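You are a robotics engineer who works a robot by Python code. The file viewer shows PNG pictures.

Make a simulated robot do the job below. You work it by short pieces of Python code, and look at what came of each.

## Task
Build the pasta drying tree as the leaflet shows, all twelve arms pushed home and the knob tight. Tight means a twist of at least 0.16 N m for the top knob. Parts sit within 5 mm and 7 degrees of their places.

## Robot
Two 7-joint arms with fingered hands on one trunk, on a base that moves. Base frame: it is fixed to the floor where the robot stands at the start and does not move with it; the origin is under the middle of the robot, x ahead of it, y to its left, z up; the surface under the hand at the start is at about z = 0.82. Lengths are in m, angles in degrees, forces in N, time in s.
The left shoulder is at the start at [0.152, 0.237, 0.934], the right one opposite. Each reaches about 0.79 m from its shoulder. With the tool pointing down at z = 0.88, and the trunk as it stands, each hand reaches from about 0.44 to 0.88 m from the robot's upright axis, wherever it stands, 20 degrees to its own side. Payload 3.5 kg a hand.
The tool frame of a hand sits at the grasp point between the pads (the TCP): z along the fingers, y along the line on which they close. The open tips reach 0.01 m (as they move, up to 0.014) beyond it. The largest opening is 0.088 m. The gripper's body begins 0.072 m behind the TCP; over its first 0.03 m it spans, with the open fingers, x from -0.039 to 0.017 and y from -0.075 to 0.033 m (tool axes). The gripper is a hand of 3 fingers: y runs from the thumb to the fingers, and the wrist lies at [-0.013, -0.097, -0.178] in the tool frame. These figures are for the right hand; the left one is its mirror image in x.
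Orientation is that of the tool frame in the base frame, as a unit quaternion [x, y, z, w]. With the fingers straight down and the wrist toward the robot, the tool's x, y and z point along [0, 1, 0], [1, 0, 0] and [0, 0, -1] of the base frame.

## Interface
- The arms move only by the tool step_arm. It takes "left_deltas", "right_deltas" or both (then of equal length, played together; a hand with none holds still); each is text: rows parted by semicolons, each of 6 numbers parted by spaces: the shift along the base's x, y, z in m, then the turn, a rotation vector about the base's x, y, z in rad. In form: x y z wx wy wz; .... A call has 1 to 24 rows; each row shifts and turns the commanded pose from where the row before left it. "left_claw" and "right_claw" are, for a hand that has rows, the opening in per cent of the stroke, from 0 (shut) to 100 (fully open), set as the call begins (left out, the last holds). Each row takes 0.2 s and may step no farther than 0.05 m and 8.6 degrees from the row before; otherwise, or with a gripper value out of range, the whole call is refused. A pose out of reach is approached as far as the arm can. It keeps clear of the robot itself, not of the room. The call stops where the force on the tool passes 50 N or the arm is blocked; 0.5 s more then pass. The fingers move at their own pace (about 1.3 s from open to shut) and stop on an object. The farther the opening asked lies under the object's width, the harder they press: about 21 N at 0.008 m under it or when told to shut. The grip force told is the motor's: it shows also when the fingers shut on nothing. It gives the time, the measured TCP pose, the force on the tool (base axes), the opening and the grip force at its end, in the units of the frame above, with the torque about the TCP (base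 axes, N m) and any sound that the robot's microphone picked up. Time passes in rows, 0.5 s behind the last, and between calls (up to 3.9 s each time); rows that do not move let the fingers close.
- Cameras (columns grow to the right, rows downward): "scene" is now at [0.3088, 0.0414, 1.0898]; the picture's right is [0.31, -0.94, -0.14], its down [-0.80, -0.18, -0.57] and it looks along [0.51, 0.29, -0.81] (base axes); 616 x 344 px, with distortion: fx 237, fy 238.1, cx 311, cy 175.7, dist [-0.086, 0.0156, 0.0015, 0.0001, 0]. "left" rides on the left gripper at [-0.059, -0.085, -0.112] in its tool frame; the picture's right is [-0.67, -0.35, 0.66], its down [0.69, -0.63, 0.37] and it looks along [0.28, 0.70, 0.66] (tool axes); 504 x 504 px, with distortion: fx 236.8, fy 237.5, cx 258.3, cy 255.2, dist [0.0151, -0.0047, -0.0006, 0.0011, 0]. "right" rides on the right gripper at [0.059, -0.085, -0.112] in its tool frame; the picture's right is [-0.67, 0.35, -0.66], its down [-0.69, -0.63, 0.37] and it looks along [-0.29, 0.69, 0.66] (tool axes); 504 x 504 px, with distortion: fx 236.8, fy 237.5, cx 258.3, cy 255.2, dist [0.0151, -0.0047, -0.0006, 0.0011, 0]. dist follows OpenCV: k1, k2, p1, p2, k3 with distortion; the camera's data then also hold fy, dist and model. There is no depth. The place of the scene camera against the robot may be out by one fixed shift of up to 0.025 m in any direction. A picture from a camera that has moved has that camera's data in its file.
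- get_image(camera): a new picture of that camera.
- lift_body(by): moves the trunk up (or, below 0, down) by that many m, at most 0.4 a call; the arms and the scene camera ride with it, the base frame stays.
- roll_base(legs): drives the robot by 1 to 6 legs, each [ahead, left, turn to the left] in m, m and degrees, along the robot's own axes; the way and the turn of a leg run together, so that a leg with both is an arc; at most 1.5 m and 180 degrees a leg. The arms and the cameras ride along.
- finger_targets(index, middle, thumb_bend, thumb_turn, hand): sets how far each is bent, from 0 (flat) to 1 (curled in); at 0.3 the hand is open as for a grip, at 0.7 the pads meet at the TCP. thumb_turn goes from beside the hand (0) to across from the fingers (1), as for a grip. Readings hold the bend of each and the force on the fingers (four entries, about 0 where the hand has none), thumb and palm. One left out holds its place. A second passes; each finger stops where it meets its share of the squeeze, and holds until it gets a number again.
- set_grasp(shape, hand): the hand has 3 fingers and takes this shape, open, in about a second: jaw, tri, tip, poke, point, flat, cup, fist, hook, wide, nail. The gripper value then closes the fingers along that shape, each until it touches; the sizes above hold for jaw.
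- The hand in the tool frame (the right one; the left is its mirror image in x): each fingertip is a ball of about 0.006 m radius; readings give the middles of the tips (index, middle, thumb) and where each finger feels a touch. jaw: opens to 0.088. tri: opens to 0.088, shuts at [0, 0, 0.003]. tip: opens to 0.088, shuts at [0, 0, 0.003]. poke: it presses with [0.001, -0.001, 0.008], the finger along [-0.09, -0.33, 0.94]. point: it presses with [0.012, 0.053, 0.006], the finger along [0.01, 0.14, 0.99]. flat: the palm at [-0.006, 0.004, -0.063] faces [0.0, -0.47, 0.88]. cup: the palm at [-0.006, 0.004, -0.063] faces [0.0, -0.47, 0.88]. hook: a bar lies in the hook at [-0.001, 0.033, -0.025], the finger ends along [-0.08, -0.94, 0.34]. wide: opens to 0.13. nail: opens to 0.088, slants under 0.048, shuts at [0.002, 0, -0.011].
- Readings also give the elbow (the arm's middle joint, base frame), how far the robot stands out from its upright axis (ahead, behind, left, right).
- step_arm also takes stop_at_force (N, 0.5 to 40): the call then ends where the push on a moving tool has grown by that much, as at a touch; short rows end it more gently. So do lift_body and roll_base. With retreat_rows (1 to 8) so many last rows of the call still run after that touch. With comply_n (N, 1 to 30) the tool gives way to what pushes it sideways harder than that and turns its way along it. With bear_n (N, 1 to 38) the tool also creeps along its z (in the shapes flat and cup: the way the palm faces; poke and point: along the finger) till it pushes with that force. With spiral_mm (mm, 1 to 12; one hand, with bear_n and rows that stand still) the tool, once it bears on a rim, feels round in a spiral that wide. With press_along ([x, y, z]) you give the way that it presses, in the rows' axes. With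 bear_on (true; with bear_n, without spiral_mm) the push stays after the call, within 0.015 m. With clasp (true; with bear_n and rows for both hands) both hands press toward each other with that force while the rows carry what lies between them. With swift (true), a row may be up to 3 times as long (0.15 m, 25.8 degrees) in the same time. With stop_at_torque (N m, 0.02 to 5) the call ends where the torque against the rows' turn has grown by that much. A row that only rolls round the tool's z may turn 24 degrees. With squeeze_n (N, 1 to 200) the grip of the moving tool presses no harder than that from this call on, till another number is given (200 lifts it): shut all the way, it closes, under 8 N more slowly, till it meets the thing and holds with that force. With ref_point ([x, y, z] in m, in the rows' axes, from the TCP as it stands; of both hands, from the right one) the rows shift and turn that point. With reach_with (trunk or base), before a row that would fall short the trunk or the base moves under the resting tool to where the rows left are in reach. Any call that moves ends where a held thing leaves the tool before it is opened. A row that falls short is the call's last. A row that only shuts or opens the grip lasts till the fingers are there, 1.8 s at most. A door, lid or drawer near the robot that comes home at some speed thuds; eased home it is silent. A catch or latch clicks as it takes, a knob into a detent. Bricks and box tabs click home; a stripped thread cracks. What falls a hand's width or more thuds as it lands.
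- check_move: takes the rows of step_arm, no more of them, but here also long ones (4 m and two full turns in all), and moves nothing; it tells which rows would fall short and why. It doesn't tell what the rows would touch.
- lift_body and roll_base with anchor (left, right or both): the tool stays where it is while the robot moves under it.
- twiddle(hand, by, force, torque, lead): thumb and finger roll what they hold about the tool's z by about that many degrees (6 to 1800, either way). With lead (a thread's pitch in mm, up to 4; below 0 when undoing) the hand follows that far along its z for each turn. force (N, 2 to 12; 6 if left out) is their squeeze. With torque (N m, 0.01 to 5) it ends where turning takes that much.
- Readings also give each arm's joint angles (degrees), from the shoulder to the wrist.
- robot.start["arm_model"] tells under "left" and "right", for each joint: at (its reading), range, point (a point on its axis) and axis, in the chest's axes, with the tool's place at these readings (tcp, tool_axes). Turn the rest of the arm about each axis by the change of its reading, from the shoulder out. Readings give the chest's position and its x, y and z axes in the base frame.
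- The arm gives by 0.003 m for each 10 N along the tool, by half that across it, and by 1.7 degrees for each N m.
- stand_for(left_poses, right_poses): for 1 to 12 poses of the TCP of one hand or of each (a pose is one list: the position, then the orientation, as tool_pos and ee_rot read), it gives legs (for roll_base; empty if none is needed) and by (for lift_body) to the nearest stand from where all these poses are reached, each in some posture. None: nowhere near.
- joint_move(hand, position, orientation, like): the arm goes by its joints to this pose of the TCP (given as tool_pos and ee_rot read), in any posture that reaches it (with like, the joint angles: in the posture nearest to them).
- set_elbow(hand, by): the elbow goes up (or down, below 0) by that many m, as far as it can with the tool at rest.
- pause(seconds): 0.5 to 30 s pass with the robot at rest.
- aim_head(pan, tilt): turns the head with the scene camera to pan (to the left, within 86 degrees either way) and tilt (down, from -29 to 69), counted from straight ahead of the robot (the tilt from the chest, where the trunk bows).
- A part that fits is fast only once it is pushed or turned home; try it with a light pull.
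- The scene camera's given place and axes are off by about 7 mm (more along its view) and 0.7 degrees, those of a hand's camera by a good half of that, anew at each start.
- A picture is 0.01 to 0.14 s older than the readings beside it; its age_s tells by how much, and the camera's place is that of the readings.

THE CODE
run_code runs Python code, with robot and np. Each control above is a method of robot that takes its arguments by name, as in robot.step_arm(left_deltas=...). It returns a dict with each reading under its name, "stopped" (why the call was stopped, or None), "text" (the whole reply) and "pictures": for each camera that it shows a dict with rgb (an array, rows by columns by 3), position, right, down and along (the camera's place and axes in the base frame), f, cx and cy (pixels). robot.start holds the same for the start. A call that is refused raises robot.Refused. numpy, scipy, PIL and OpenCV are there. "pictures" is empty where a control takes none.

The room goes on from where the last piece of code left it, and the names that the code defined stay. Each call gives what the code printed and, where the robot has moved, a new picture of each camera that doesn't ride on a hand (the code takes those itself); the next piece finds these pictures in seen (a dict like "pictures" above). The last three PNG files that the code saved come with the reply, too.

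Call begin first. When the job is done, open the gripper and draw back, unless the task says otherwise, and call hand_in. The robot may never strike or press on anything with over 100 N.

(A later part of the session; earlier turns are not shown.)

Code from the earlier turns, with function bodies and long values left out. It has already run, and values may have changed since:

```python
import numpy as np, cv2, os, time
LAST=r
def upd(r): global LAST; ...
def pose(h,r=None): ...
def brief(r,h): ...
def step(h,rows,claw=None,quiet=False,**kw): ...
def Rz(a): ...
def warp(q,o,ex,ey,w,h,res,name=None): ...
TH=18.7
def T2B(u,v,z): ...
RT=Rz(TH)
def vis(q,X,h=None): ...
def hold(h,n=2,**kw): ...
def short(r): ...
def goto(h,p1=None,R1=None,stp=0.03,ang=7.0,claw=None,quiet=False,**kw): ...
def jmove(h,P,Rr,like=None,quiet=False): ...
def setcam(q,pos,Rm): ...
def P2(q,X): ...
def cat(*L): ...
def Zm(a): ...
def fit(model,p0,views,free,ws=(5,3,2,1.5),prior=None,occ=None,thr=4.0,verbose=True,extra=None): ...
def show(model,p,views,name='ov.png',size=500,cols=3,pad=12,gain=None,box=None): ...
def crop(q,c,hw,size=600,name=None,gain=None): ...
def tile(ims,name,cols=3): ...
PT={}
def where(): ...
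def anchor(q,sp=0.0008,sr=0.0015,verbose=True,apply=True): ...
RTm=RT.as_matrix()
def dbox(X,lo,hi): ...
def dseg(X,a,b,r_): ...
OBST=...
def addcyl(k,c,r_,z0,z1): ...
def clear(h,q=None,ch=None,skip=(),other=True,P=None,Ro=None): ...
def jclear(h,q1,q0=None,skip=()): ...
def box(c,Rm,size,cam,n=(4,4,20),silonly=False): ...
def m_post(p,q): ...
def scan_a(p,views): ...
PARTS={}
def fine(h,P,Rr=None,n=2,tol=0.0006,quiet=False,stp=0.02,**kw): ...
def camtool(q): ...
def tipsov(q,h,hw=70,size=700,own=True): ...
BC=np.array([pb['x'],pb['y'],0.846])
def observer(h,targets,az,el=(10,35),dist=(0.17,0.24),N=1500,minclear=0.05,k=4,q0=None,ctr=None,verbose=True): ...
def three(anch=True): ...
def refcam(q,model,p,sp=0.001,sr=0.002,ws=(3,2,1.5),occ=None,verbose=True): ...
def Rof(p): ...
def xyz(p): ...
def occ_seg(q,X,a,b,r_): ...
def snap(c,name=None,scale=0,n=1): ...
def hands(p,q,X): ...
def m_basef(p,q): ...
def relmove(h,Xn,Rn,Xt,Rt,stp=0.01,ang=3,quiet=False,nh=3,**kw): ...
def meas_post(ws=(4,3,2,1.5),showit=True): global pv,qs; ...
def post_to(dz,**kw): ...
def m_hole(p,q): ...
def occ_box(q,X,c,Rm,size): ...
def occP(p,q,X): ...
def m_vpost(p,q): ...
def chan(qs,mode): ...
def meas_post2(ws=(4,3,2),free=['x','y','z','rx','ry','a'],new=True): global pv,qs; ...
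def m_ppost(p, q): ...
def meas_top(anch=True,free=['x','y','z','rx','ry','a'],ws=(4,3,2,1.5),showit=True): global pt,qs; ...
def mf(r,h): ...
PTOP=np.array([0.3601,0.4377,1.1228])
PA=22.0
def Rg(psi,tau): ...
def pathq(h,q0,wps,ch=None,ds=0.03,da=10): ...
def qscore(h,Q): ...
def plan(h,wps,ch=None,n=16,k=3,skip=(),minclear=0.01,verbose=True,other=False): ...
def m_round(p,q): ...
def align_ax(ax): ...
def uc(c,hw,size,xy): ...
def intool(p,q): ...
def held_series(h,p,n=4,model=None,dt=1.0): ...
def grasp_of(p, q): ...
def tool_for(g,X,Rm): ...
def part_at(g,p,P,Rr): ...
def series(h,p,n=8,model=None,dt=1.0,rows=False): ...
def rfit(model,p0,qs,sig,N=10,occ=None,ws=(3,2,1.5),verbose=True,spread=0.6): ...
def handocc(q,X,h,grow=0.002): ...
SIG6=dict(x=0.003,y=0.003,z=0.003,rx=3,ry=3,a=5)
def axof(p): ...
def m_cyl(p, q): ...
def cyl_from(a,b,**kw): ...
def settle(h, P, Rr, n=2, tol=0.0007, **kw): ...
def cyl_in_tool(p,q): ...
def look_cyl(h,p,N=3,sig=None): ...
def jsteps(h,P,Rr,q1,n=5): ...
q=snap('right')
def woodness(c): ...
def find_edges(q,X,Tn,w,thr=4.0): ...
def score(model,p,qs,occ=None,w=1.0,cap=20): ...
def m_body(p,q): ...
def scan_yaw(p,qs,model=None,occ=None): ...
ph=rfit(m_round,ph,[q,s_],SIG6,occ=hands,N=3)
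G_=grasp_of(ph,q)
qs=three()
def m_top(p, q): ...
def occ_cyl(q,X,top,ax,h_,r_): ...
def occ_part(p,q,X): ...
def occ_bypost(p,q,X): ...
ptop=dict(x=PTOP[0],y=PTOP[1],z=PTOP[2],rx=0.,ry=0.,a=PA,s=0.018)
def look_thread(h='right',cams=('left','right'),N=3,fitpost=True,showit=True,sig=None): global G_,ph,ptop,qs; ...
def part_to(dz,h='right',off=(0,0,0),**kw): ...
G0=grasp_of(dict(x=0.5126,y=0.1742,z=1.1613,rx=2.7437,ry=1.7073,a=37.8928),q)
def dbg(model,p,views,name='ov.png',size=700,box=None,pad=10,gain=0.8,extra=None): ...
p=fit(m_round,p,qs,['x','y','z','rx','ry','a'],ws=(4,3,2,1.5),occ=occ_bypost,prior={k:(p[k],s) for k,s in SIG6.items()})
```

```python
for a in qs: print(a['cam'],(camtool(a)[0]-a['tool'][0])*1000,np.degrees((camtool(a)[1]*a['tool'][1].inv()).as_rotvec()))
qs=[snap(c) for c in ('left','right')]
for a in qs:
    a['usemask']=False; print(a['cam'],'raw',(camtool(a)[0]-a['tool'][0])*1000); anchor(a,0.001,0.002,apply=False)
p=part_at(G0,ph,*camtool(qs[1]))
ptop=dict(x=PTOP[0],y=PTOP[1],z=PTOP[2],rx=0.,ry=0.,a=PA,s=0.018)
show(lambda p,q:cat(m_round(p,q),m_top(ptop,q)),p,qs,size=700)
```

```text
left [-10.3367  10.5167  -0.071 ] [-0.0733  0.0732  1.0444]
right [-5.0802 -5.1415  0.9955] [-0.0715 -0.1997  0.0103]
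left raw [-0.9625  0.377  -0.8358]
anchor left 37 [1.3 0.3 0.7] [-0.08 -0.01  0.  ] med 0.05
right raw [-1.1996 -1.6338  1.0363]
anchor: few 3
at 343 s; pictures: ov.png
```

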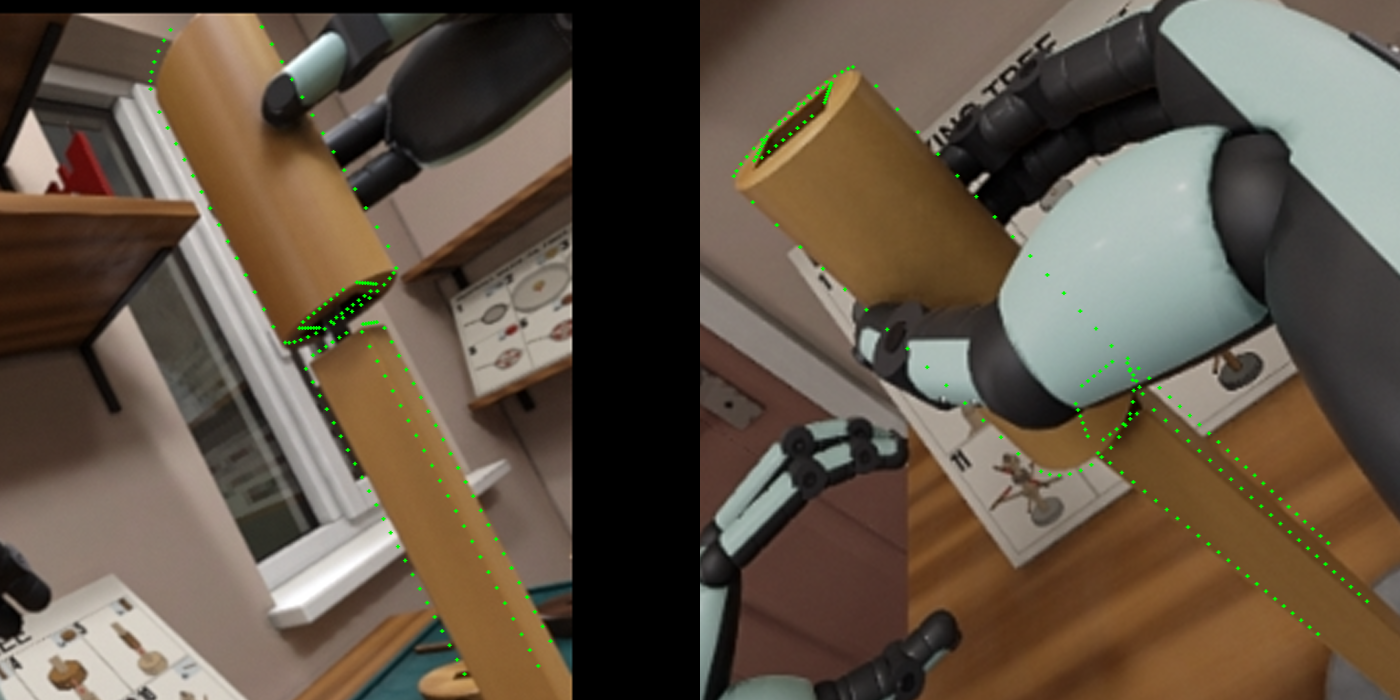

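```python
def fit(model,p0,views,free,ws=(5,3,2,1.5),prior=None,occ=None,thr=4.0,verbose=True,extra=None,pw=1.0):
    p=dict(p0); prior={k:v for k,v in (prior or {}).items() if k in free}
    stepk=np.array([0.01 if k.split('_')[-1] in ('a','rx','ry','az','el') and not k.startswith('cam') else 1e-5 for k in free])
    for w in ws:
        data=[]
        for q in views:
            X,T,v=model(p,q); v=v&vis(q,X,q['cam'] if q.get('usemask',True) else None)
            if occ: v&=~occ(p,q,X)
            idx=np.where(v)[0]
            if len(idx)==0: data.append(None); continue
            e,n,ok,b=find_edges(q,X[idx],T[idx],w,thr); data.append((idx[ok],e[ok],n[ok]))
        def f(xx,parts=False):
            pp=dict(p); pp.update(zip(free,xx)); out=[]
            for q,d in zip(views,data):
                if d is None or len(d[0])==0: out.append(np.zeros(0)); continue
                X=model(pp,q)[0]; out.append(np.sum((P2(q,X[d[0]])-d[1])*d[2],1))
            return out if parts else np.concatenate(out)
        x=np.array([p[k] for k in free],float); r0=f(x)
        J=np.array([(f(x+np.eye(len(x))[i]*stepk[i])-r0)/stepk[i] for i in range(len(x))]).T
        pw_=np.array([pw/prior[k][1] if k in prior else 1e-3/(stepk[i]*100) for i,k in enumerate(free)]); pm=np.array([prior[k][0] if k in prior else x[i] for i,k in enumerate(free)])
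        dx=np.zeros(len(x))
        for c in [w,w*0.6,max(0.35,w*0.35),max(0.35,w*0.25),max(0.35,w*0.25),max(0.35,w*0.25)]:
            rr=r0+J@dx; wt=1/(1+(rr/c)**2)
            A=J.T@(J*wt[:,None])+np.diag(pw_**2); b=-J.T@(wt*r0)+pw_**2*(pm-x)
            dx=np.linalg.solve(A,b)
        x=x+dx; p.update(zip(free,x))
    o=f(x,True); p['_q']=[(len(a),int((np.abs(a)<0.6).sum())) for a in o]
    if verbose:
        print({k:round(float(p[k]),4) for k in free}); print('   n,inl',p['_q'],'med',[round(float(np.median(np.abs(a))),2) if len(a) else None for a in o])
    p['_data']=data
    return p
def refcam(q,model,p,sp=0.001,ws=(3,2,1.5),occ=None,verbose=True,sr=None):
    def mm(d,qq):
        X,T,v=model(p,qq); return X-np.array([d['tx'],d['ty'],d['tz']]),T,v
    d0={k:0. for k in ['tx','ty','tz']}
    d=fit(mm,d0,[q],list(d0),ws=ws,prior={k:(0,sp) for k in d0},occ=occ,verbose=False)
    t=np.array([d['tx'],d['ty'],d['tz']]); setcam(q,q['position']+t,q['Rm'])
    if verbose: print('refcam',q['cam'],(t*1000).round(1),d['_q'])
def sub(p,pre): return {k[len(pre):]:v for k,v in p.items() if k.startswith(pre)}
def pre(p,pr): return {pr+k:v for k,v in p.items() if not k.startswith('_')}
def jointfit(mA,pA,sA,mB,pB,sB,qs,occA,occB,ws=(4,3,2,1.5),scam=0.0006,verbose=True):
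    p={**pre(pA,'A_'),**pre(pB,'B_')}; prior={}
    for k,s in sA.items(): prior['A_'+k]=s if isinstance(s,tuple) else (pA[k],s)
    for k,s in sB.items(): prior['B_'+k]=s if isinstance(s,tuple) else (pB[k],s)
    for i,q in enumerate(qs):
        q['i']=i
        for c in 'xyz': p['cam%d%s'%(i,c)]=0.; prior['cam%d%s'%(i,c)]=(0,scam*(0.6 if q.get('anch') else 1.5))
    def mm(p,q):
        a=mA(sub(p,'A_'),q); b=mB(sub(p,'B_'),q); q['nA']=len(a[0]); X,T,v=cat(a,b)
        return X-np.array([p['cam%d%s'%(q['i'],c)] for c in 'xyz']),T,v
    def oc(p,q,X):
        n=q['nA']; A_,B_=sub(p,'A_'),sub(p,'B_'); return np.r_[occA(A_,B_,q,X[:n]),occB(A_,B_,q,X[n:])]
    p=fit(mm,p,qs,list(prior),ws=ws,prior=prior,occ=oc,verbose=False)
    if verbose: print('  n,inl',p['_q'],'cams',[np.round([p['cam%d%s'%(i,c)]*1000 for c in 'xyz'],1).tolist() for i in range(len(qs))])
    return sub(p,'A_'),sub(p,'B_'),p,mm
def snaps(cams):
    qs=[snap(c) for c in cams]
    for q in qs: q['usemask']=False; q['anch']=anchor(q,0.001,0.002,verbose=False) is not None
    return qs
def oA(A,B,q,X): return hands(A,q,X)|occ_box(q,X,xyz(B)-[0,0,0.1],Rof(B),[0.019,0.019,0.201])|occ_seg(q,X,xyz(B),xyz(B)+[0,0,0.016],0.004)
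def oB(A,B,q,X): return hands(A,q,X)|occ_cyl(q,X,xyz(A),Rof(A)[:,2],A['h'],A['r']+0.001)
def look_thread(h='right',cams=('left','right'),showit=True,ws=(4,3,2,1.5),new=True):
    global ph,ptop,qs,G_
    if new: qs=snaps(cams)
    qh=qs[list(cams).index(h)]
    p0=part_at(G_,ph,*camtool(qh))
    sA=dict(x=.002,y=.002,z=.002,rx=1.5,ry=1.5,a=2,r=(RPART,0.0002))
    sB=dict(x=(PTOP[0],.001),y=(PTOP[1],.001),z=(PTOP[2],.0005),a=(PA,1.),s=(0.0178,0.0003))
    ph,ptop,pj,mm=jointfit(m_round,p0,sA,m_top,ptop,sB,qs,oA,oB,ws=ws)
    t=np.array([pj['cam%d%s'%(qh['i'],c)] for c in 'xyz']); P,Rr=camtool(qh); G_=(Rr.inv().apply(xyz(ph)-P-t),Rr.inv().as_matrix()@Rof(ph))
    b=xyz(ph)-Rof(ph)[:,2]*ph['h']; da=(ph['a']-ptop['a']+45)%90-45
    print('post',((xyz(ptop)-PTOP)*1000).round(1),round(ptop['a'],1),'mouth-post mm',((b-xyz(ptop))*1000).round(2),'tilt',round(ph['rx'],2),round(ph['ry'],2),'yaw',round(da,2),'grip',(G_[0]*1000).round(1))
    if showit: dbg(mm,pj,qs,size=600,box=[xyz(ptop)+[0,0,0.05],xyz(ptop)-[0,0,0.03],b+[ph['r'],0,0],b-[ph['r'],0,0],b+[0,ph['r'],0],b-[0,ph['r'],0],xyz(ph)])
    return b-xyz(ptop),da
RPART=0.017; G_=G0
look_thread()
```

```text
n,inl [(150, 130), (131, 117)] cams [[-0.2, 0.1, 0.2], [0.8, -0.8, -0.5]]
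post [ 0.1  0.4 -0.2] 21.7 mouth-post mm [-4.46  2.93  8.06] tilt 2.64 2.88 yaw -0.48 grip [40.1 -0.4  2. ]
at 343 s; pictures: ov.png
```

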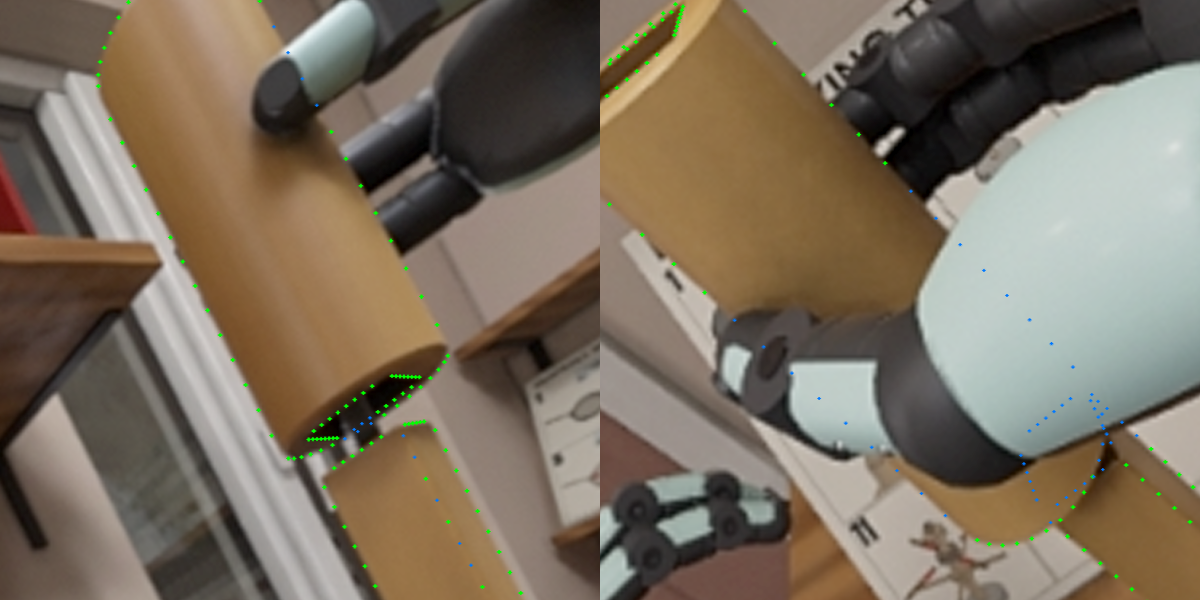

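```python
part_to(0.006); e,da=look_thread(showit=False)
for it in range(4):
    if np.linalg.norm(e[:2])<0.00025 and abs(da)<0.7 and e[2]<0.0035: break
    part_to(0.002); e,da=look_thread(showit=(it==3))
```

```text
n,inl [(147, 126), (130, 115)] cams [[-0.1, -0.0, 0.0], [0.2, 0.0, 0.7]]
post [ 0.1  0.3 -0.3] 21.7 mouth-post mm [-0.22  0.04  5.79] tilt 0.14 0.17 yaw 0.25 grip [40.1 -0.3  2.1]
  n,inl [(133, 114), (131, 119)] cams [[-0.1, 0.1, 0.0], [0.5, -0.5, -0.1]]
post [0.1 0.4 0. ] 21.7 mouth-post mm [ 0.4  -0.5   1.92] tilt 0.06 0.17 yaw 0.36 grip [40.1 -0.5  1.9]
  n,inl [(132, 111), (128, 113)] cams [[-0.1, 0.1, 0.2], [0.5, -0.9, -1.3]]
post [0.  0.5 0.2] 21.7 mouth-post mm [-0.2   0.07  2.2 ] tilt -0.43 -0.13 yaw -0.24 grip [40.1 -0.4  2.1]
at 346 s; pictures: scene
```

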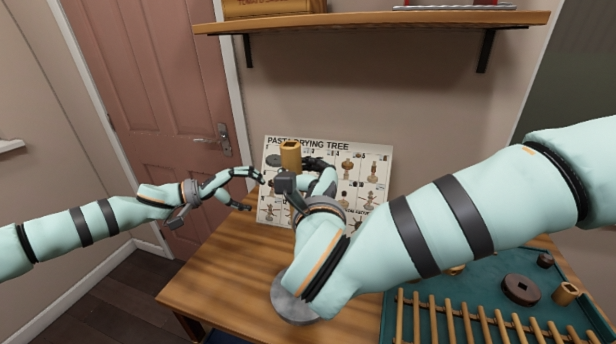

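```python
r=step('right',[[0,0,-0.0015,0,0,0]]*8,stop_at_force=2); hold('right',2)
e,da=look_thread()
```

```text
right pos [0.3587 0.4372 1.1737] F [-0.2, 0.2, -0.1] T [-0.02, 0.04, 0.01] open 0.027 gf 12.2 J [120.5, 20.4, -100.1, 109.4, 45.6, -99.4, -120.2] stop None
   >> right_touch: [[0.0046, 0.0159, 0.0025], [-0.0094, 0.0161, 0.0028], [-0.0001, -0.0166, 0.0029]] | right joints allow a turn about the tool's z of: [290.0, -80.0]
  n,inl [(115, 93), (120, 105)] cams [[-0.0, 0.2, 0.1], [0.4, -1.7, -0.6]]
post [-0.4  1.2  0. ] 21.6 mouth-post mm [ -0.65   0.32 -10.11] tilt -0.47 -0.12 yaw 0.08 grip [40.1 -0.6  1.8]
at 349 s; pictures: scene, ov.png
```

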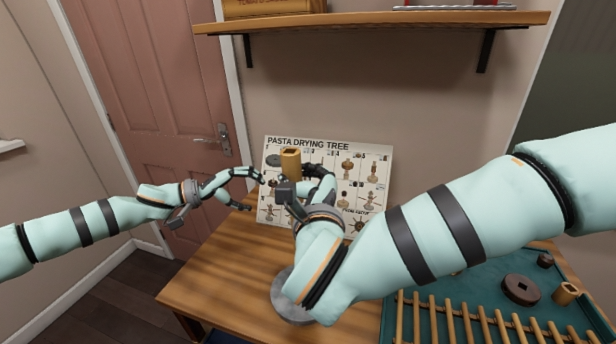

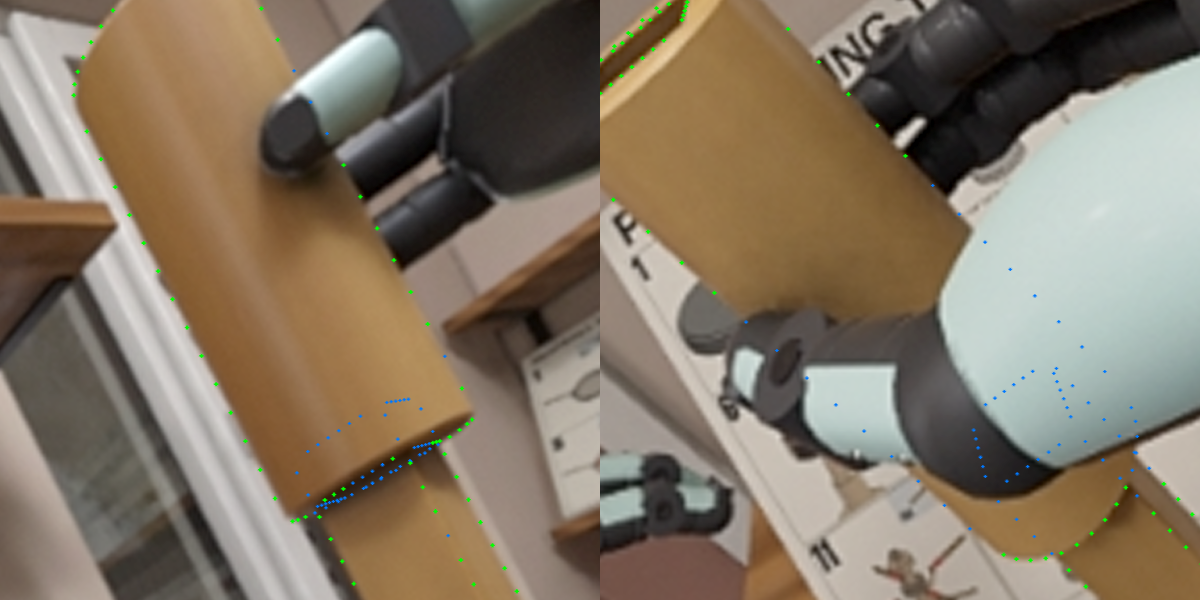

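```python
def slide(h,total,chunk=0.048,row=0.004,f=3.0,skip=('post',)):
    done=0; z0=pose(h)[0][2]; corr=np.zeros(3)
    while done<total-1e-6:
        d=min(chunk,total-done); n=int(np.ceil(d/row))
        r=step(h,[np.r_[corr[:2]/n,-d/n,0,0,0]]*n+[np.zeros(6)]*2,quiet=True,stop_at_force=f); done+=d
        F=mf(r,h); print('  z',round(pose(h)[0][2],4),'xy',pose(h)[0][:2],'F',F,r[h+'_opening'],clear(h,r[h+'_joint angles'],skip=skip),np.round(r[h+'_joint angles']).astype(int).tolist())
        if r['stopped'] or short(r): brief(r,h); break
        corr=np.where(np.abs(F)>0.6,F*0.0004,0)
    return r
r=slide('right',0.24)
```

```text
z 1.1261 xy [0.3579 0.437 ] F [-0.13  0.12 -0.58] 0.0273 (0.121, 'other') [115, 17, -103, 108, 42, -103, -116]
  z 1.0782 xy [0.3569 0.4366] F [ 0.13  0.07 -0.29] 0.0272 (0.122, 'other') [110, 13, -107, 105, 38, -105, -113]
  z 1.0297 xy [0.3581 0.4341] F [-0.14 -0.09 -0.31] 0.0272 (0.117, 'other') [104, 9, -111, 100, 33, -106, -110]
  z 0.9807 xy [0.359  0.4351] F [ 0.11  0.23 -0.2 ] 0.028 (0.098, 'base') [98, 5, -115, 94, 29, -106, -107]
  z 0.9332 xy [0.3582 0.4361] F [ 0.45  0.05 -0.79] 0.028 (0.053, 'base') [90, 2, -117, 86, 22, -104, -108]
at 364 s; pictures: scene
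```

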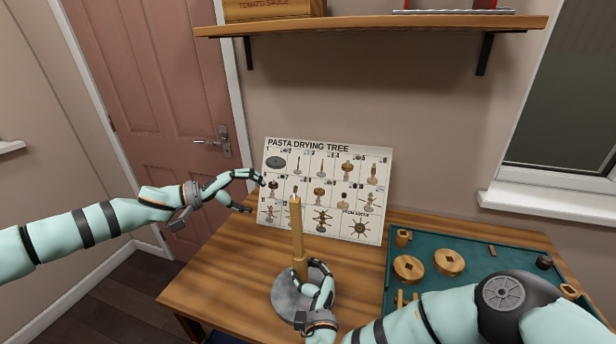

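```python
r=slide('right',0.034,row=0.002,f=2.5); where()
if r['stopped']:
    r=step('right',[np.zeros(6)]*5,claw=65)
    P,Rr=pose('right'); r=goto('right',P-Rr.apply([0,0,0.035])+[0,0,0.03],stp=0.012)
    r=goto('right',T2B(0.43,0.17,1.05),Rg(-15,80),stp=0.02)
```

```text
z 0.9046 xy [0.3595 0.4371] F [ 0.5 -0.7  0. ] 0.0282 (0.027, 'base') [85, 0, -118, 80, 17, -101, -109]
right pos [0.3595 0.4371 0.9046] F [0.5, -0.7, 0.0] T [0.0, -0.04, -0.02] open 0.0282 gf 11.9 J [85.0, 0.1, -117.6, 80.0, 17.4, -100.9, -109.4] stop stopped in row 16 (right hand): the force on the tool changed by as much as was asked; the commanded pose now lies on the row's line, as far along as the tool got
   >> right_touch: [[0.0046, 0.0155, 0.0026], [-0.0092, 0.0163, 0.0028], [0.0013, -0.017, 0.0016]] | right joints allow a turn about the tool's z of: [360.0, -120.0] | stopped in row 16 (right hand): the force on the tool changed by as much as was asked; the commanded pose now lies on the row's line, as far along as the tool got
robot T [-0.0003  0.1289] head 18.8 trunk [-0.262, 0.193] out [0.573, 0.264, 0.589, 0.31]
right pos [0.3592 0.4371 0.9047] F [0.4, 0.2, -0.5] T [0.05, 0.0, 0.02] open 0.0572 gf 0.0 J [85.0, 0.1, -117.6, 80.0, 17.4, -100.9, -109.4] stop None
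   >> left_mean force: [0.02, -0.12, 0.16] | right_mean force: [-0.13, -0.06, 0.14] | right joints allow a turn about the tool's z of: [360.0, -120.0]
right pos [0.3504 0.4021 0.9366] F [-0.3, 0.3, -0.7] T [0.04, -0.02, 0.01] open 0.0572 gf 0.1 J [86.2, 8.1, -114.3, 94.9, 19.0, -109.7, -109.6] stop None
   >> right joints allow a turn about the tool's z of: [360.0, -120.0]
   T [0.4608 0.2685 0.9366] err mm [-1.1 -0.9 -0.4] deg [ 0.3  0.  -0.1]
right pos [0.3545 0.2982 1.0528] F [0.9, 0.2, 0.1] T [-0.01, -0.01, -0.02] open 0.0572 gf 0.0 J [111.7, 36.9, -125.9, 131.1, 6.8, -91.4, -110.9] stop None
   >> right joints allow a turn about the tool's z of: [360.0, -130.0]
   T [0.4314 0.1688 1.0528] err mm [ 1.7 -0.7  2.8] deg [-0.1  0.1 -0.1]
at 373 s; pictures: scene
```

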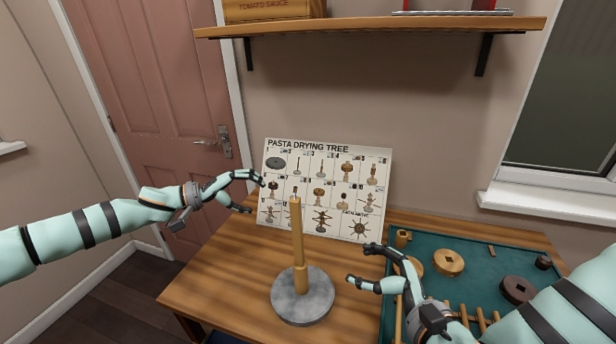

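```python
addcyl('stack',BC,0.018,0.84,0.947)
OBST['handleL']=lambda X:dbox(X@RTm,[0.53,0.09,0.82],[0.65,0.105,0.862])
for psi in (-42,-25,28,40):
    print('place',psi); plan('right',[(PTOP+[0,0,0.05],Rg(psi,45)),(BC+[0,0,0.113],Rg(psi,45))],skip=('post','stack'),n=30,k=2)
PkA=np.r_[PT['hubA'][:2],0.841]
for psi in (8,20,45):
    print('pickA',psi); plan('right',[(PkA+[0,0,0.1],Rg(psi,45)),(PkA,Rg(psi,45))],skip=('hubA','table'),n=30,k=2,minclear=-1)
PkB=np.r_[PT['hubB'][:2],0.841]
for psi in (-36,-20,35):
    print('pickB',psi); plan('right',[(PkB+[0,0,0.1],Rg(psi,45)),(PkB,Rg(psi,45))],skip=('hubB','table'),n=30,k=2,minclear=-1)
```

```text
place -42
    11 [135, 15, -96, 89, -135, 89, -40] -> [115, -1, -111, 85, -153, 86, -18] (0.1, 'base') ('jpath', (0.119, 'other'))
    10 [97, 5, -54, 88, 154, 139, -95] -> [69, -1, -68, 85, 143, 118, -77] (0.1, 'base') ('jpath', (0.076, 'base'))
place -25
    17 [79, -3, -36, 95, 57, -130, 154] -> [62, 5, -62, 92, 32, -98, 155] (0.1, 'base') ('jpath', (0.113, 'other'))
    9 [72, -14, -26, 95, 44, -131, 141] -> [54, 0, -54, 92, 25, -98, 145] (0.1, 'base') ('jpath', (0.122, 'other'))
place 28
    36 [102, 31, -70, 84, 107, -46, 76] -> [82, 24, -80, 81, 82, -28, 72] (0.1, 'base') ('jpath', (0.082, 'other'))
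    20 [81, 14, -35, 83, -136, 81, -145] -> [57, 9, -43, 80, -140, 61, -152] (0.1, 'base') ('jpath', (0.083, 'other'))
place 40
    19 [134, 24, -124, 73, -140, -37, -12] -> [106, 17, -117, 70, -145, -21, -39] (0.1, 'base') ('jpath', (0.08, 'other'))
    15 [138, 21, -132, 73, 32, 41, 140] -> [108, 15, -122, 70, 37, 23, 121] (0.1, 'base') ('jpath', (0.077, 'other'))
pickA 8
    39 [54, 37, -39, 74, 91, -50, 46] -> [49, 28, -37, 59, 94, -43, 25] (0.008, 'rack') ('jpath', (0.06, 'sA'))
    39 [47, 23, -16, 74, 81, -68, 45] -> [44, 17, -15, 59, 81, -57, 24] (0.008, 'rack') ('jpath', (0.06, 'sA'))
pickA 20
    23 [55, 28, -26, 62, 102, -68, 27] -> [53, 20, -23, 43, 103, -63, 6] (0.011, 'rack') ('jpath', (0.06, 'sA'))
    23 [97, 40, -124, 62, -140, -35, -40] -> [82, 30, -121, 44, -139, -40, -43] (0.011, 'rack') ('jpath', (0.06, 'sA'))
pickA 45
    none
pickB -36
    50 [45, 36, -28, 83, 40, -61, 107] -> [42, 30, -32, 70, 28, -43, 103] (0.028, 'rack') ('jpath', (0.083, 'hubA'))
    45 [58, 50, -56, 84, 42, -51, 127] -> [52, 41, -57, 70, 27, -38, 127] (0.028, 'rack') ('jpath', (0.067, 'hubA'))
pickB -20
    41 [44, 30, -15, 75, 59, -59, 69] -> [41, 26, -18, 61, 58, -42, 53] (0.035, 'rack') ('jpath', (0.078, 'post'))
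    31 [44, 8, 16, 75, 47, -75, 51] -> [41, 8, 14, 61, 47, -56, 35] (0.035, 'rack') ('jpath', (0.024, 'post'))
pickB 35
    none
at 373 s; pictures: none, as the robot has not moved
```

```python
def go_posture(h,P,Rr,q1,minc=0.04):
    c=jclear(h,q1)
    if c[0]<minc: print('path not clear',c); return False
    try: r=jmove(h,P,Rr,q1,quiet=True); print(h,r[h+'_joint angles'],r['stopped']); return not r['stopped']
    except robot.Refused as ex_: print('refused; in steps'); return jsteps(h,P,Rr,q1,5)
def hubmodel(k):
    p={a:b for a,b in PARTS[k].items() if not a.startswith('_')}; p.update(r=0.04,h=0.026,s=0.0185,ch=0.0015,z=0.8527,rx=0.,ry=0.); return p
Rk=Rg(12,45); ph=hubmodel('hubA')
Pk=np.r_[xyz(ph)[:2],0.844]-Rz(TH+12).apply([0,0.001,0])
o=plan('right',[(Pk+[0,0,0.12],Rk),(Pk,Rk)],skip=('hubA','table'),n=30,k=3,minclear=-1)
step('right',[np.zeros(6)]*2,claw=100,quiet=True)
if go_posture('right',Pk+[0,0,0.12],Rk,o[0][1][0]):
    r=goto('right',Pk+[0,0,0.05],Rk,stp=0.015); hold('right',3)
    upd(robot.aim_head(pan=5,tilt=30))
    qs=snaps(['right','scene'])
    ph=fit(m_round,ph,qs,['x','y','z','a','h','r'],ws=(4,3,2,1.5),occ=hands); dbg(m_round,ph,qs,size=600)
```

```text
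36 [65, 45, -58, 73, 110, -40, 37] -> [55, 33, -53, 56, 115, -38, 13] (0.009, 'rack') ('jpath', (0.031, 'handleL'))
    35 [59, 41, -45, 73, 102, -49, 41] -> [52, 29, -42, 55, 106, -44, 17] (0.009, 'rack') ('jpath', (0.057, 'handleL'))
    26 [98, 47, -117, 73, 18, 19, 135] -> [79, 37, -109, 56, 16, 23, 124] (0.009, 'rack') ('jpath', (0.042, 'handleL'))
path not clear (0.031, 'handleL')
at 378 s; pictures: scene
```

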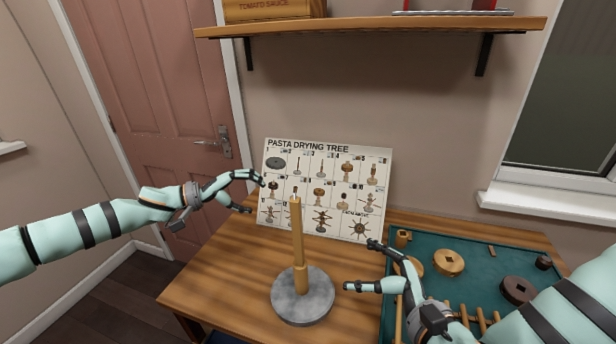

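```python
def approach(h,wps,skip=(),minc=0.06,n=30,minclear=-1,stp=0.025,upto=1):
    o=plan(h,wps,skip=skip,n=n,k=6,minclear=minclear,verbose=False)
    Qc=pathq(h,LAST[h+'_joint angles'],[pose(h)]+wps)
    sc=-99 if Qc is None else qscore(h,Qc); cc=None if Qc is None else min(clear(h,qq,skip=skip) for qq in Qc)
    print('straight',round(sc),cc,'| options',[(round(s),Q[0].round().astype(int).tolist(),jclear(h,Q[0])[0]) for s,Q,cl in o[:4]])
    if Qc is not None and sc>=min(22,(o[0][0] if o else 0)-5) and cc[0]>minclear:
        n0=len(pathq(h,LAST[h+'_joint angles'],[pose(h),wps[0]]))
        if min(clear(h,qq) for qq in Qc[:n0])[0]>min(minc,clear(h,Qc[0])[0]-0.005):
            r=goto(h,*wps[0],stp=stp,ang=5,quiet=True); print(h,r[h+'_joint angles']); return not r['bad']
    for s,Q,cl in o:
        if s>o[0][0]-15 and jclear(h,Q[0])[0]>minc: return go_posture(h,*wps[0],Q[0],minc)
    print('no way'); return False
if approach('right',[(Pk+[0,0,0.25],Rk),(Pk,Rk)],skip=('hubA','table')):
    r=goto('right',Pk+[0,0,0.05],Rk,stp=0.02); hold('right',3)
    upd(robot.aim_head(pan=5,tilt=30))
    qs=snaps(['right','scene'])
    ph=fit(m_round,ph,qs,['x','y','z','a','h','r'],ws=(4,3,2,1.5),occ=hands); dbg(m_round,ph,qs,size=600)
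```

```text
straight 1 (0.009, 'rack') | options [(26, [61, 10, 12, 78, 80, -109, 58], 0.049), (22, [97, 57, -91, 79, 142, -32, 31], 0.065), (18, [65, -1, 29, 78, 70, -121, 54], 0.029), (10, [74, -12, 50, 78, 56, -128, 45], 0.029)]
right [95.7, 58.4, -87.7, 81.0, 136.7, -33.1, 36.1] None
right pos [0.5706 0.2412 0.8949] F [0.2, 0.1, -0.1] T [0.01, 0.01, 0.0] open 0.0828 gf 0.0 J [69.9, 44.3, -77.5, 66.8, 132.6, -25.3, 13.4] stop None
   >> right joints allow a turn about the tool's z of: [90.0, -40.0]
   T [0.6178 0.0455 0.8949] err mm [1.9 0.  0.9] deg [ 0.1 -0.  -0. ]
{'x': 0.5672, 'y': 0.2416, 'z': 0.8551, 'a': 0.8174, 'h': 0.0276, 'r': 0.0387}
   n,inl [(14, 14), (87, 81)] med [0.25, 0.17]
at 387 s; pictures: scene, ov.png
```

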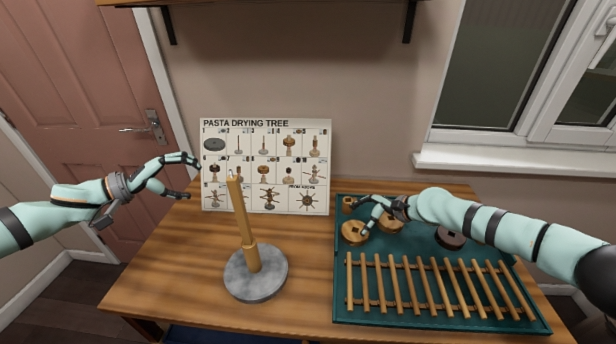

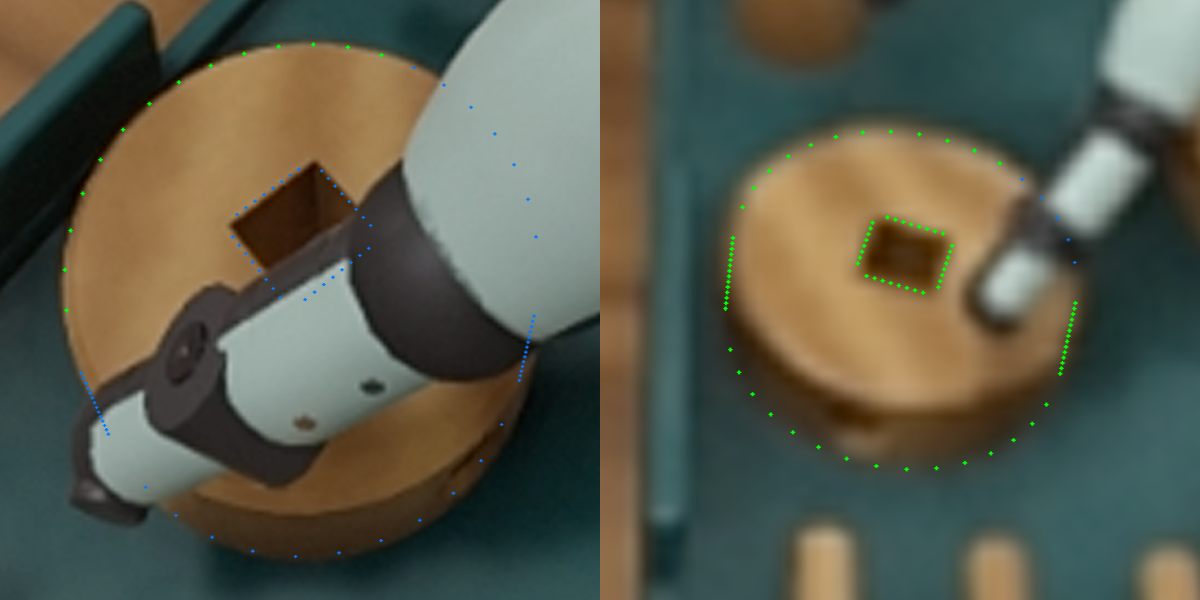

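```python
print(LAST['right_fingertips'],LAST['right_bend'])
r=step('right',[np.zeros(6)]*6,claw=100,squeeze_n=200); print(r['right_fingertips'],r['right_bend'])
if r['right_opening']<0.086:
    r=upd(robot.set_grasp(shape='jaw',hand='right')); print(r['right_opening'],r['right_fingertips'],r['right_bend'])
```

```text
[[0.0052, 0.0493, 0.0021], [-0.0088, 0.0494, 0.0031], [0.0005, -0.05, 0.0001]] [0.3, 0.3, 0.34, 0.98]
right pos [0.5706 0.2412 0.8949] F [0.6, -0.4, 0.8] T [-0.01, -0.03, -0.01] open 0.0828 gf 0.0 J [69.9, 44.3, -77.5, 66.8, 132.5, -25.3, 13.4] stop None
   >> left_mean force: [0.01, 0.24, 0.04] | right_mean force: [-0.06, -0.07, -0.16] | right joints allow a turn about the tool's z of: [90.0, -40.0]
[[0.0052, 0.0493, 0.0021], [-0.0088, 0.0494, 0.0031], [0.0005, -0.05, 0.0001]] [0.3, 0.3, 0.34, 0.98]
0.0828 [[0.0052, 0.0493, 0.0021], [-0.0088, 0.0494, 0.0031], [0.0005, -0.05, 0.0001]] [0.3, 0.3, 0.34, 0.98]
at 389 s; pictures: scene
```

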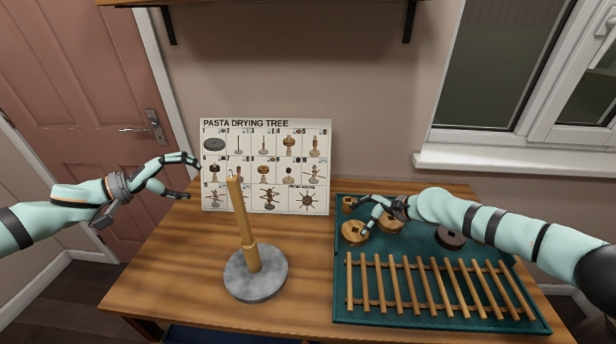

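```python
r=upd(robot.set_grasp(shape='wide',hand='right')); print(r['right_opening'],r['right_fingertips'],r['right_bend'])
r=step('right',[np.zeros(6)]*5,claw=73,quiet=True); print(r['right_opening'],r['right_fingertips'],r['right_bend'])
```

```text
0.1275 [[0.005, 0.0692, -0.0107], [-0.0084, 0.0687, -0.009], [-0.0006, -0.0698, -0.0127]] [0.14, 0.17, 0.0, 1.0]
0.0934 [[0.0051, 0.0526, 0.0001], [-0.0097, 0.0528, 0.0024], [0.0001, -0.0538, 0.0]] [0.29, 0.28, 0.36, 0.97]
at 392 s; pictures: scene
```

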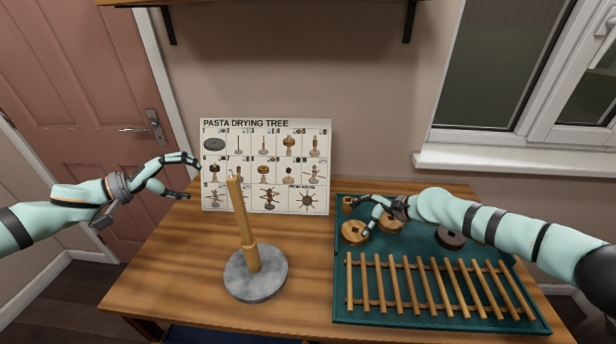

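```python
ph=hubmodel('hubA')
def centre_info(p,q,zc=None):
    P,Rr=camtool(q); ax=Rof(p)[:,2]; c=xyz(p)-ax*p['h']/2; yv=Rr.apply([0,1,0]); yv=yv-ax*(yv@ax); yv/=np.linalg.norm(yv); wv=np.cross(yv,ax); wv*=np.sign(wv@Rr.apply([0.01,0,1]))
    tips=P+Rr.apply(np.array(LAST[q['cam']+'_fingertips']))-c
    a=Rr.inv().apply(ax)
    print('tips (w,y,up) mm',[(np.array([t@wv,t@yv,t@ax])*1000).round(1).tolist() for t in tips],'tau',round(np.degrees(np.arctan2(abs(a[0]),-a[2])),1),LAST[q['cam']+'_finger forces'])
    return np.array([[t@wv,t@yv,t@ax] for t in tips]),wv,yv
q=settle('right',Pk+[0,0,0.022],Rk,n=1)
q=settle('right',Pk,Rk,stop_at_force=3)
ph=fit(m_round,ph,[q],['x','y','z','a'],ws=(4,3,2,1.5),occ=hands,prior=dict(x=(ph['x'],.002),y=(ph['y'],.002),z=(ph['z'],.001),a=(ph['a'],2))); dbg(m_round,ph,[q],size=700)
T_,wv,yv=centre_info(ph,q)
```

```text
settle right [ 1.  -0.3 -0.3] [-0.   0.1  0. ]
settle right [-0.8 -0.8  0.2] [ 0.1  0.  -0. ]
{'x': 0.5686, 'y': 0.2423, 'z': 0.8527, 'a': 1.6955}
   n,inl [(65, 61)] med [0.24]
tips (w,y,up) mm [[2.6, 53.4, 8.0], [-6.8, 54.6, -3.3], [-1.0, -53.0, 4.5]] tau 44.9 [0.1, 0.2, 0.0, 0.0, 0.0, 0.1]
at 396 s; pictures: scene, ov.png
```

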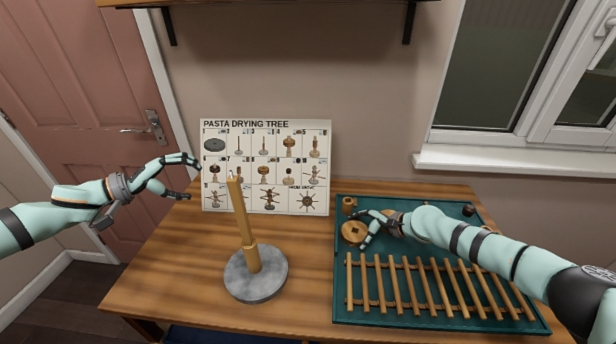

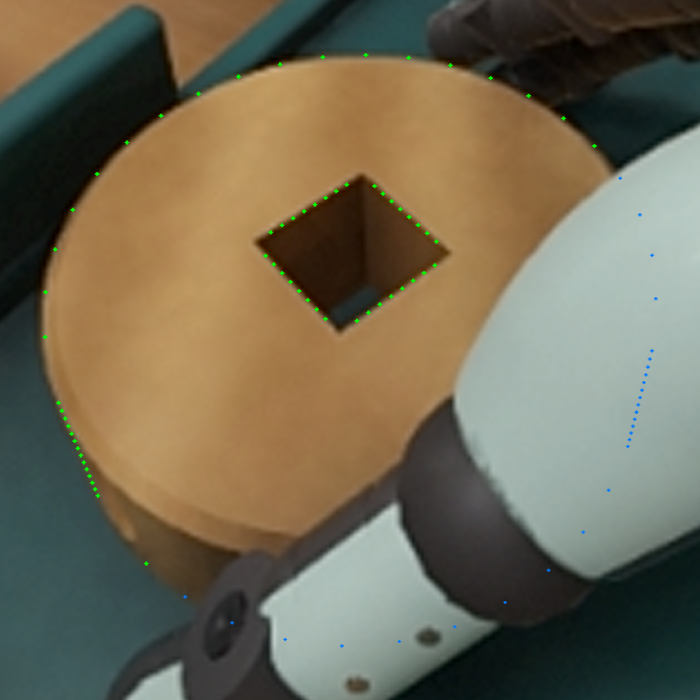

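```python
def look_held(h='right',showit=False,ws=(4,3,2,1.5)):
    global ph,G_,q
    q=snap(h); q['usemask']=False
    p0=part_at(G_,ph,*camtool(q))
    ph=fit(m_round,p0,[q],list(SIG6),ws=ws,occ=hands,prior={k:(p0[k],s) for k,s in SIG6.items()},verbose=False); G_=grasp_of(ph,q)
    print(ph['_q'],np.round([ph['rx'],ph['ry'],ph['a']],1),end=' '); out=centre_info(ph,q)
    if showit: dbg(m_round,ph,[q],size=600)
    return out
def shake(h,n=2):
    for i in range(n):
        r=step(h,([[0,0,0.01,0,0,0],[0,0,-0.01,0,0,0]]*3+[np.zeros(6)]*3),quiet=True)
        if r['stopped']: brief(r,h); return False
        upd(robot.pause(seconds=2)); look_held(h)
    return True
r=step('right',[[0,0,-0.0007,0,0,0]]+[np.zeros(6)]*2,quiet=True,stop_at_force=3)
G_=grasp_of(ph,snap('right'))
r=step('right',[np.zeros(6)]*6,claw=0,squeeze_n=14); look_held()
r=step('right',[[0,0,0.003,0,0,0]]*3+[np.zeros(6)]*2); look_held()
shake('right'); look_held(showit=True)
```

```text
right pos [0.5706 0.2403 0.8433] F [1.2, -0.7, 3.7] T [0.09, -0.14, -0.03] open 0.0758 gf 13.7 J [63.3, 38.1, -72.6, 58.1, 135.9, -26.8, 2.5] stop None
   >> left_mean force: [0.07, -0.04, 0.01] | right_mean force: [0.67, -0.05, 2.01] | right_touch: [[0.0071, 0.0354, -0.008], [-0.0086, 0.0361, 0.0047], [0.001, -0.0387, 0.0017]] | right joints allow a turn about the tool's z of: [90.0, -30.0]
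[(16, 9)] [ 0.8 -0.9  2.8] tips (w,y,up) mm [[4.8, 43.5, 3.7], [-5.4, 40.4, -4.8], [1.1, -40.9, 2.1]] tau 44.8 [6.7, 7.5, 0.0, 0.0, 11.7, 0.0]
right pos [0.5705 0.2404 0.85  ] F [2.4, -3.9, -1.4] T [-0.01, 0.01, -0.03] open 0.0768 gf 14.2 J [64.5, 39.1, -73.9, 59.6, 135.2, -26.4, 4.7] stop None
   >> left_mean force: [0.05, 0.2, -0.22] | right_mean force: [1.74, -2.81, -1.44] | right_touch: [[0.0053, 0.0358, -0.0019], [-0.009, 0.035, 0.0037], [-0.0009, -0.0411, 0.0029]] | right joints allow a turn about the tool's z of: [90.0, -30.0]
[(22, 14)] [-2.5  3.9  2. ] tips (w,y,up) mm [[2.4, 45.8, 4.8], [-8.0, 43.1, -4.0], [-2.7, -38.8, -3.4]] tau 44.9 [6.6, 6.6, 0.0, 0.0, 12.1, 0.0]
[(44, 31)] [-7.8  4.4  0.7] tips (w,y,up) mm [[-0.7, 44.6, 7.1], [-10.1, 44.3, -2.9], [-6.2, -36.6, -8.3]] tau 49.4 [6.5, 4.7, 0.1, 0.0, 11.0, 0.0]
[(64, 57)] [-5.   0.7 -2.6] tips (w,y,up) mm [[-6.5, 42.2, 9.5], [-17.3, 39.2, -1.5], [-12.4, -39.9, 2.1]] tau 48.8 [4.6, 5.0, 0.0, 0.0, 10.4, 0.1]
[(64, 58)] [-4.6  0.8 -3.1] tips (w,y,up) mm [[-6.9, 41.9, 10.0], [-17.7, 38.9, -0.9], [-12.8, -40.2, 2.8]] tau 48.4 [4.6, 5.0, 0.0, 0.0, 10.4, 0.1]
at 408 s; pictures: scene, ov.png
```

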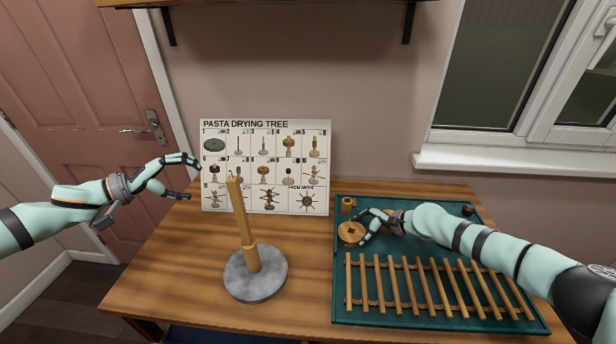

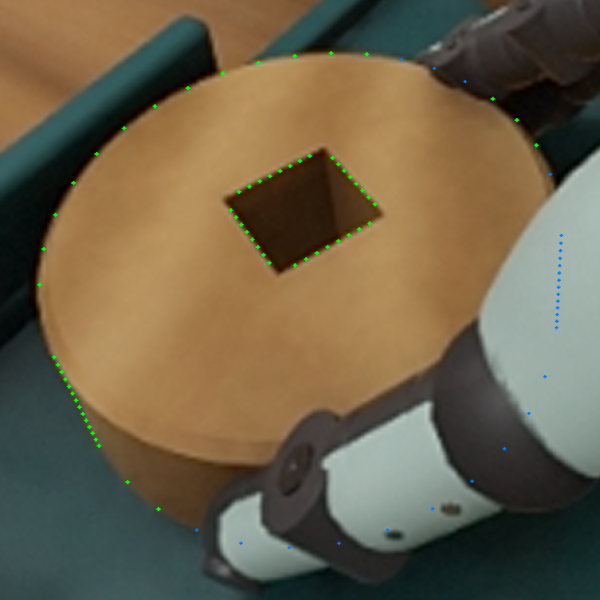

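```python
homeA=hubmodel('hubA')
r=relmove('right',xyz(ph),Rof(ph),xyz(homeA)+RT.apply([0,-0.004,0.003]),Zm(homeA['a']),stp=0.005)
r=step('right',[[0,0,-0.0015,0,0,0]]*5,stop_at_force=1.5)
r=step('right',[np.zeros(6)]*5,claw=76,quiet=True)
r=goto('right',pose('right')[0]+[0,0,0.13],stp=0.015)
qs=snaps(['right','scene']); p=dict(homeA); p['y']-=0.004
p=rfit(m_round,p,qs,dict(x=.003,y=.003,a=4),occ=hands,N=5); PARTS['hubA']=p; PT['hubA']=xyz(p); addcyl('hubA',PT['hubA'],0.041,0.82,0.853)
dbg(m_round,p,qs,size=500)
```

```text
right pos [0.5796 0.2303 0.8498] F [0.9, -3.5, 0.5] T [-0.01, 0.06, 0.07] open 0.0699 gf 13.9 J [58.9, 34.0, -58.9, 48.6, 142.2, -41.6, -8.7] stop None
   >> left_mean force: [0.18, 0.24, 0.04] | right_mean force: [1.08, -2.93, 0.5] | right_touch: [[0.0052, 0.0343, 0.0046], [-0.0097, 0.026, 0.0026], [0.0014, -0.0328, 0.0061]] | right joints allow a turn about the tool's z of: [90.0, -20.0]
right pos [0.5794 0.2308 0.8493] F [1.5, -2.4, -0.2] T [-0.02, 0.03, 0.02] open 0.0698 gf 13.9 J [57.9, 33.6, -56.0, 48.7, 139.1, -42.7, -7.2] stop stopped in row 4 (right hand): the force on the tool changed by as much as was asked; the commanded pose now lies on the row's line, as far along as the tool got
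   >> right_touch: [[0.0048, 0.0337, 0.0043], [-0.0088, 0.0255, 0.0032], [0.0014, -0.0326, 0.0059]] | right joints allow a turn about the tool's z of: [90.0, -20.0] | stopped in row 4 (right hand): the force on the tool changed by as much as was asked; the commanded pose now lies on the row's line, as far along as the tool got
right pos [0.5787 0.2339 0.9801] F [-0.2, -0.1, -0.4] T [0.03, -0.01, -0.04] open 0.0988 gf 0.1 J [69.2, 48.0, -64.1, 69.1, 134.1, -38.8, 15.5] stop None
   >> right joints allow a turn about the tool's z of: [100.0, -50.0]
   T [0.6231 0.036  0.9801] err mm [1.  2.  2.4] deg [-0.1 -0.1  0. ]
{'x': 0.5638, 'y': 0.2511, 'a': -0.2518}
   n,inl [(17, 11), (91, 79)] med [0.39, 0.12]
at 416 s; pictures: scene, ov.png
```

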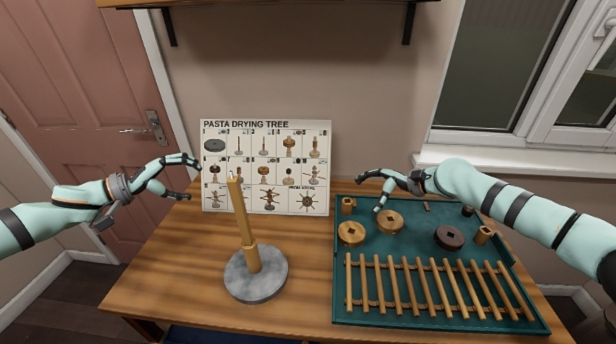

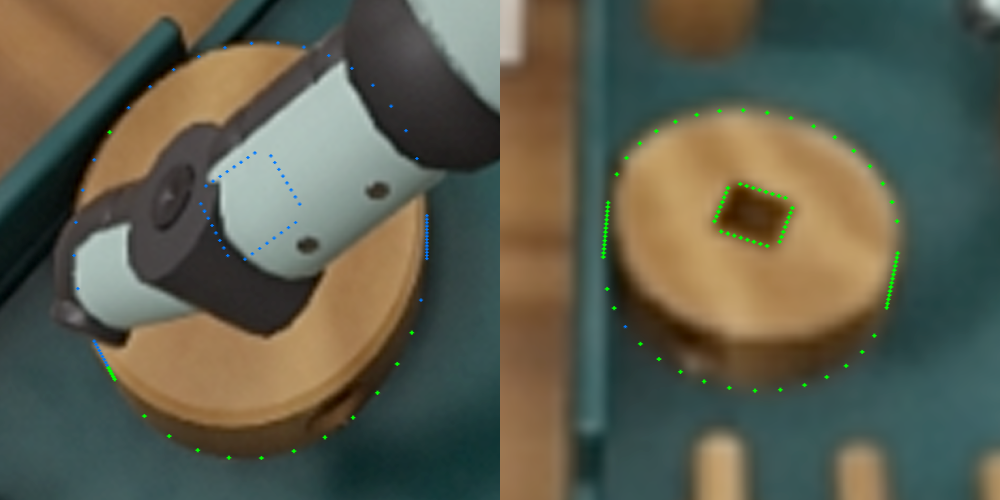

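```python
Ps=T2B(0.42,0.08,1.28); Rs=Rg(85,15)
if approach('right',[(Ps,Rs)],minclear=0.03):
    upd(robot.aim_head(pan=-10,tilt=5))
    ims=[]
    def sideview(label,w):
        q=snap('scene'); P,Rr=pose('right')
        im=warp(q,P+Rr.apply([0,0.075,0.025]),Rr.apply([0,-1,0]),Rr.apply([0,0,-1]),0.15,0.125,0.0004).copy()
        for t in LAST['right_fingertips']: cv2.circle(im,(int((0.075-t[1])/0.0004),int((0.1+t[2])/0.0004)),15,(0,255,0),1)
        cv2.putText(im,label,(5,300),0,0.7,(255,255,0),2); ims.append(im)
        print(label,LAST['right_opening'],np.round(np.array(LAST['right_fingertips'])*1000,1).tolist(),LAST['right_bend'])
    for sh in ['jaw','tri','tip','nail']:
        upd(robot.set_grasp(shape=sh,hand='right'))
        for cl in (88,36,12):
            step('right',[np.zeros(6)]*5,claw=cl,quiet=True); sideview('%s %d'%(sh,cl),0)
    tile([ims[i+3*j] for i in range(3) for j in range(4)],'c.png',4)
```

```text
straight 1 (0.102, 'sA') | options [(47, [123, 57, -84, 81, -56, 92, 125], 0.032), (16, [150, 49, -131, 81, -18, 86, 101], 0.068), (5, [94, 37, -27, 80, 159, -130, 42], 0.102), (3, [142, 54, -116, 81, -161, -85, -20], -0.041)]
no way
at 416 s; pictures: none, as the robot has not moved
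```

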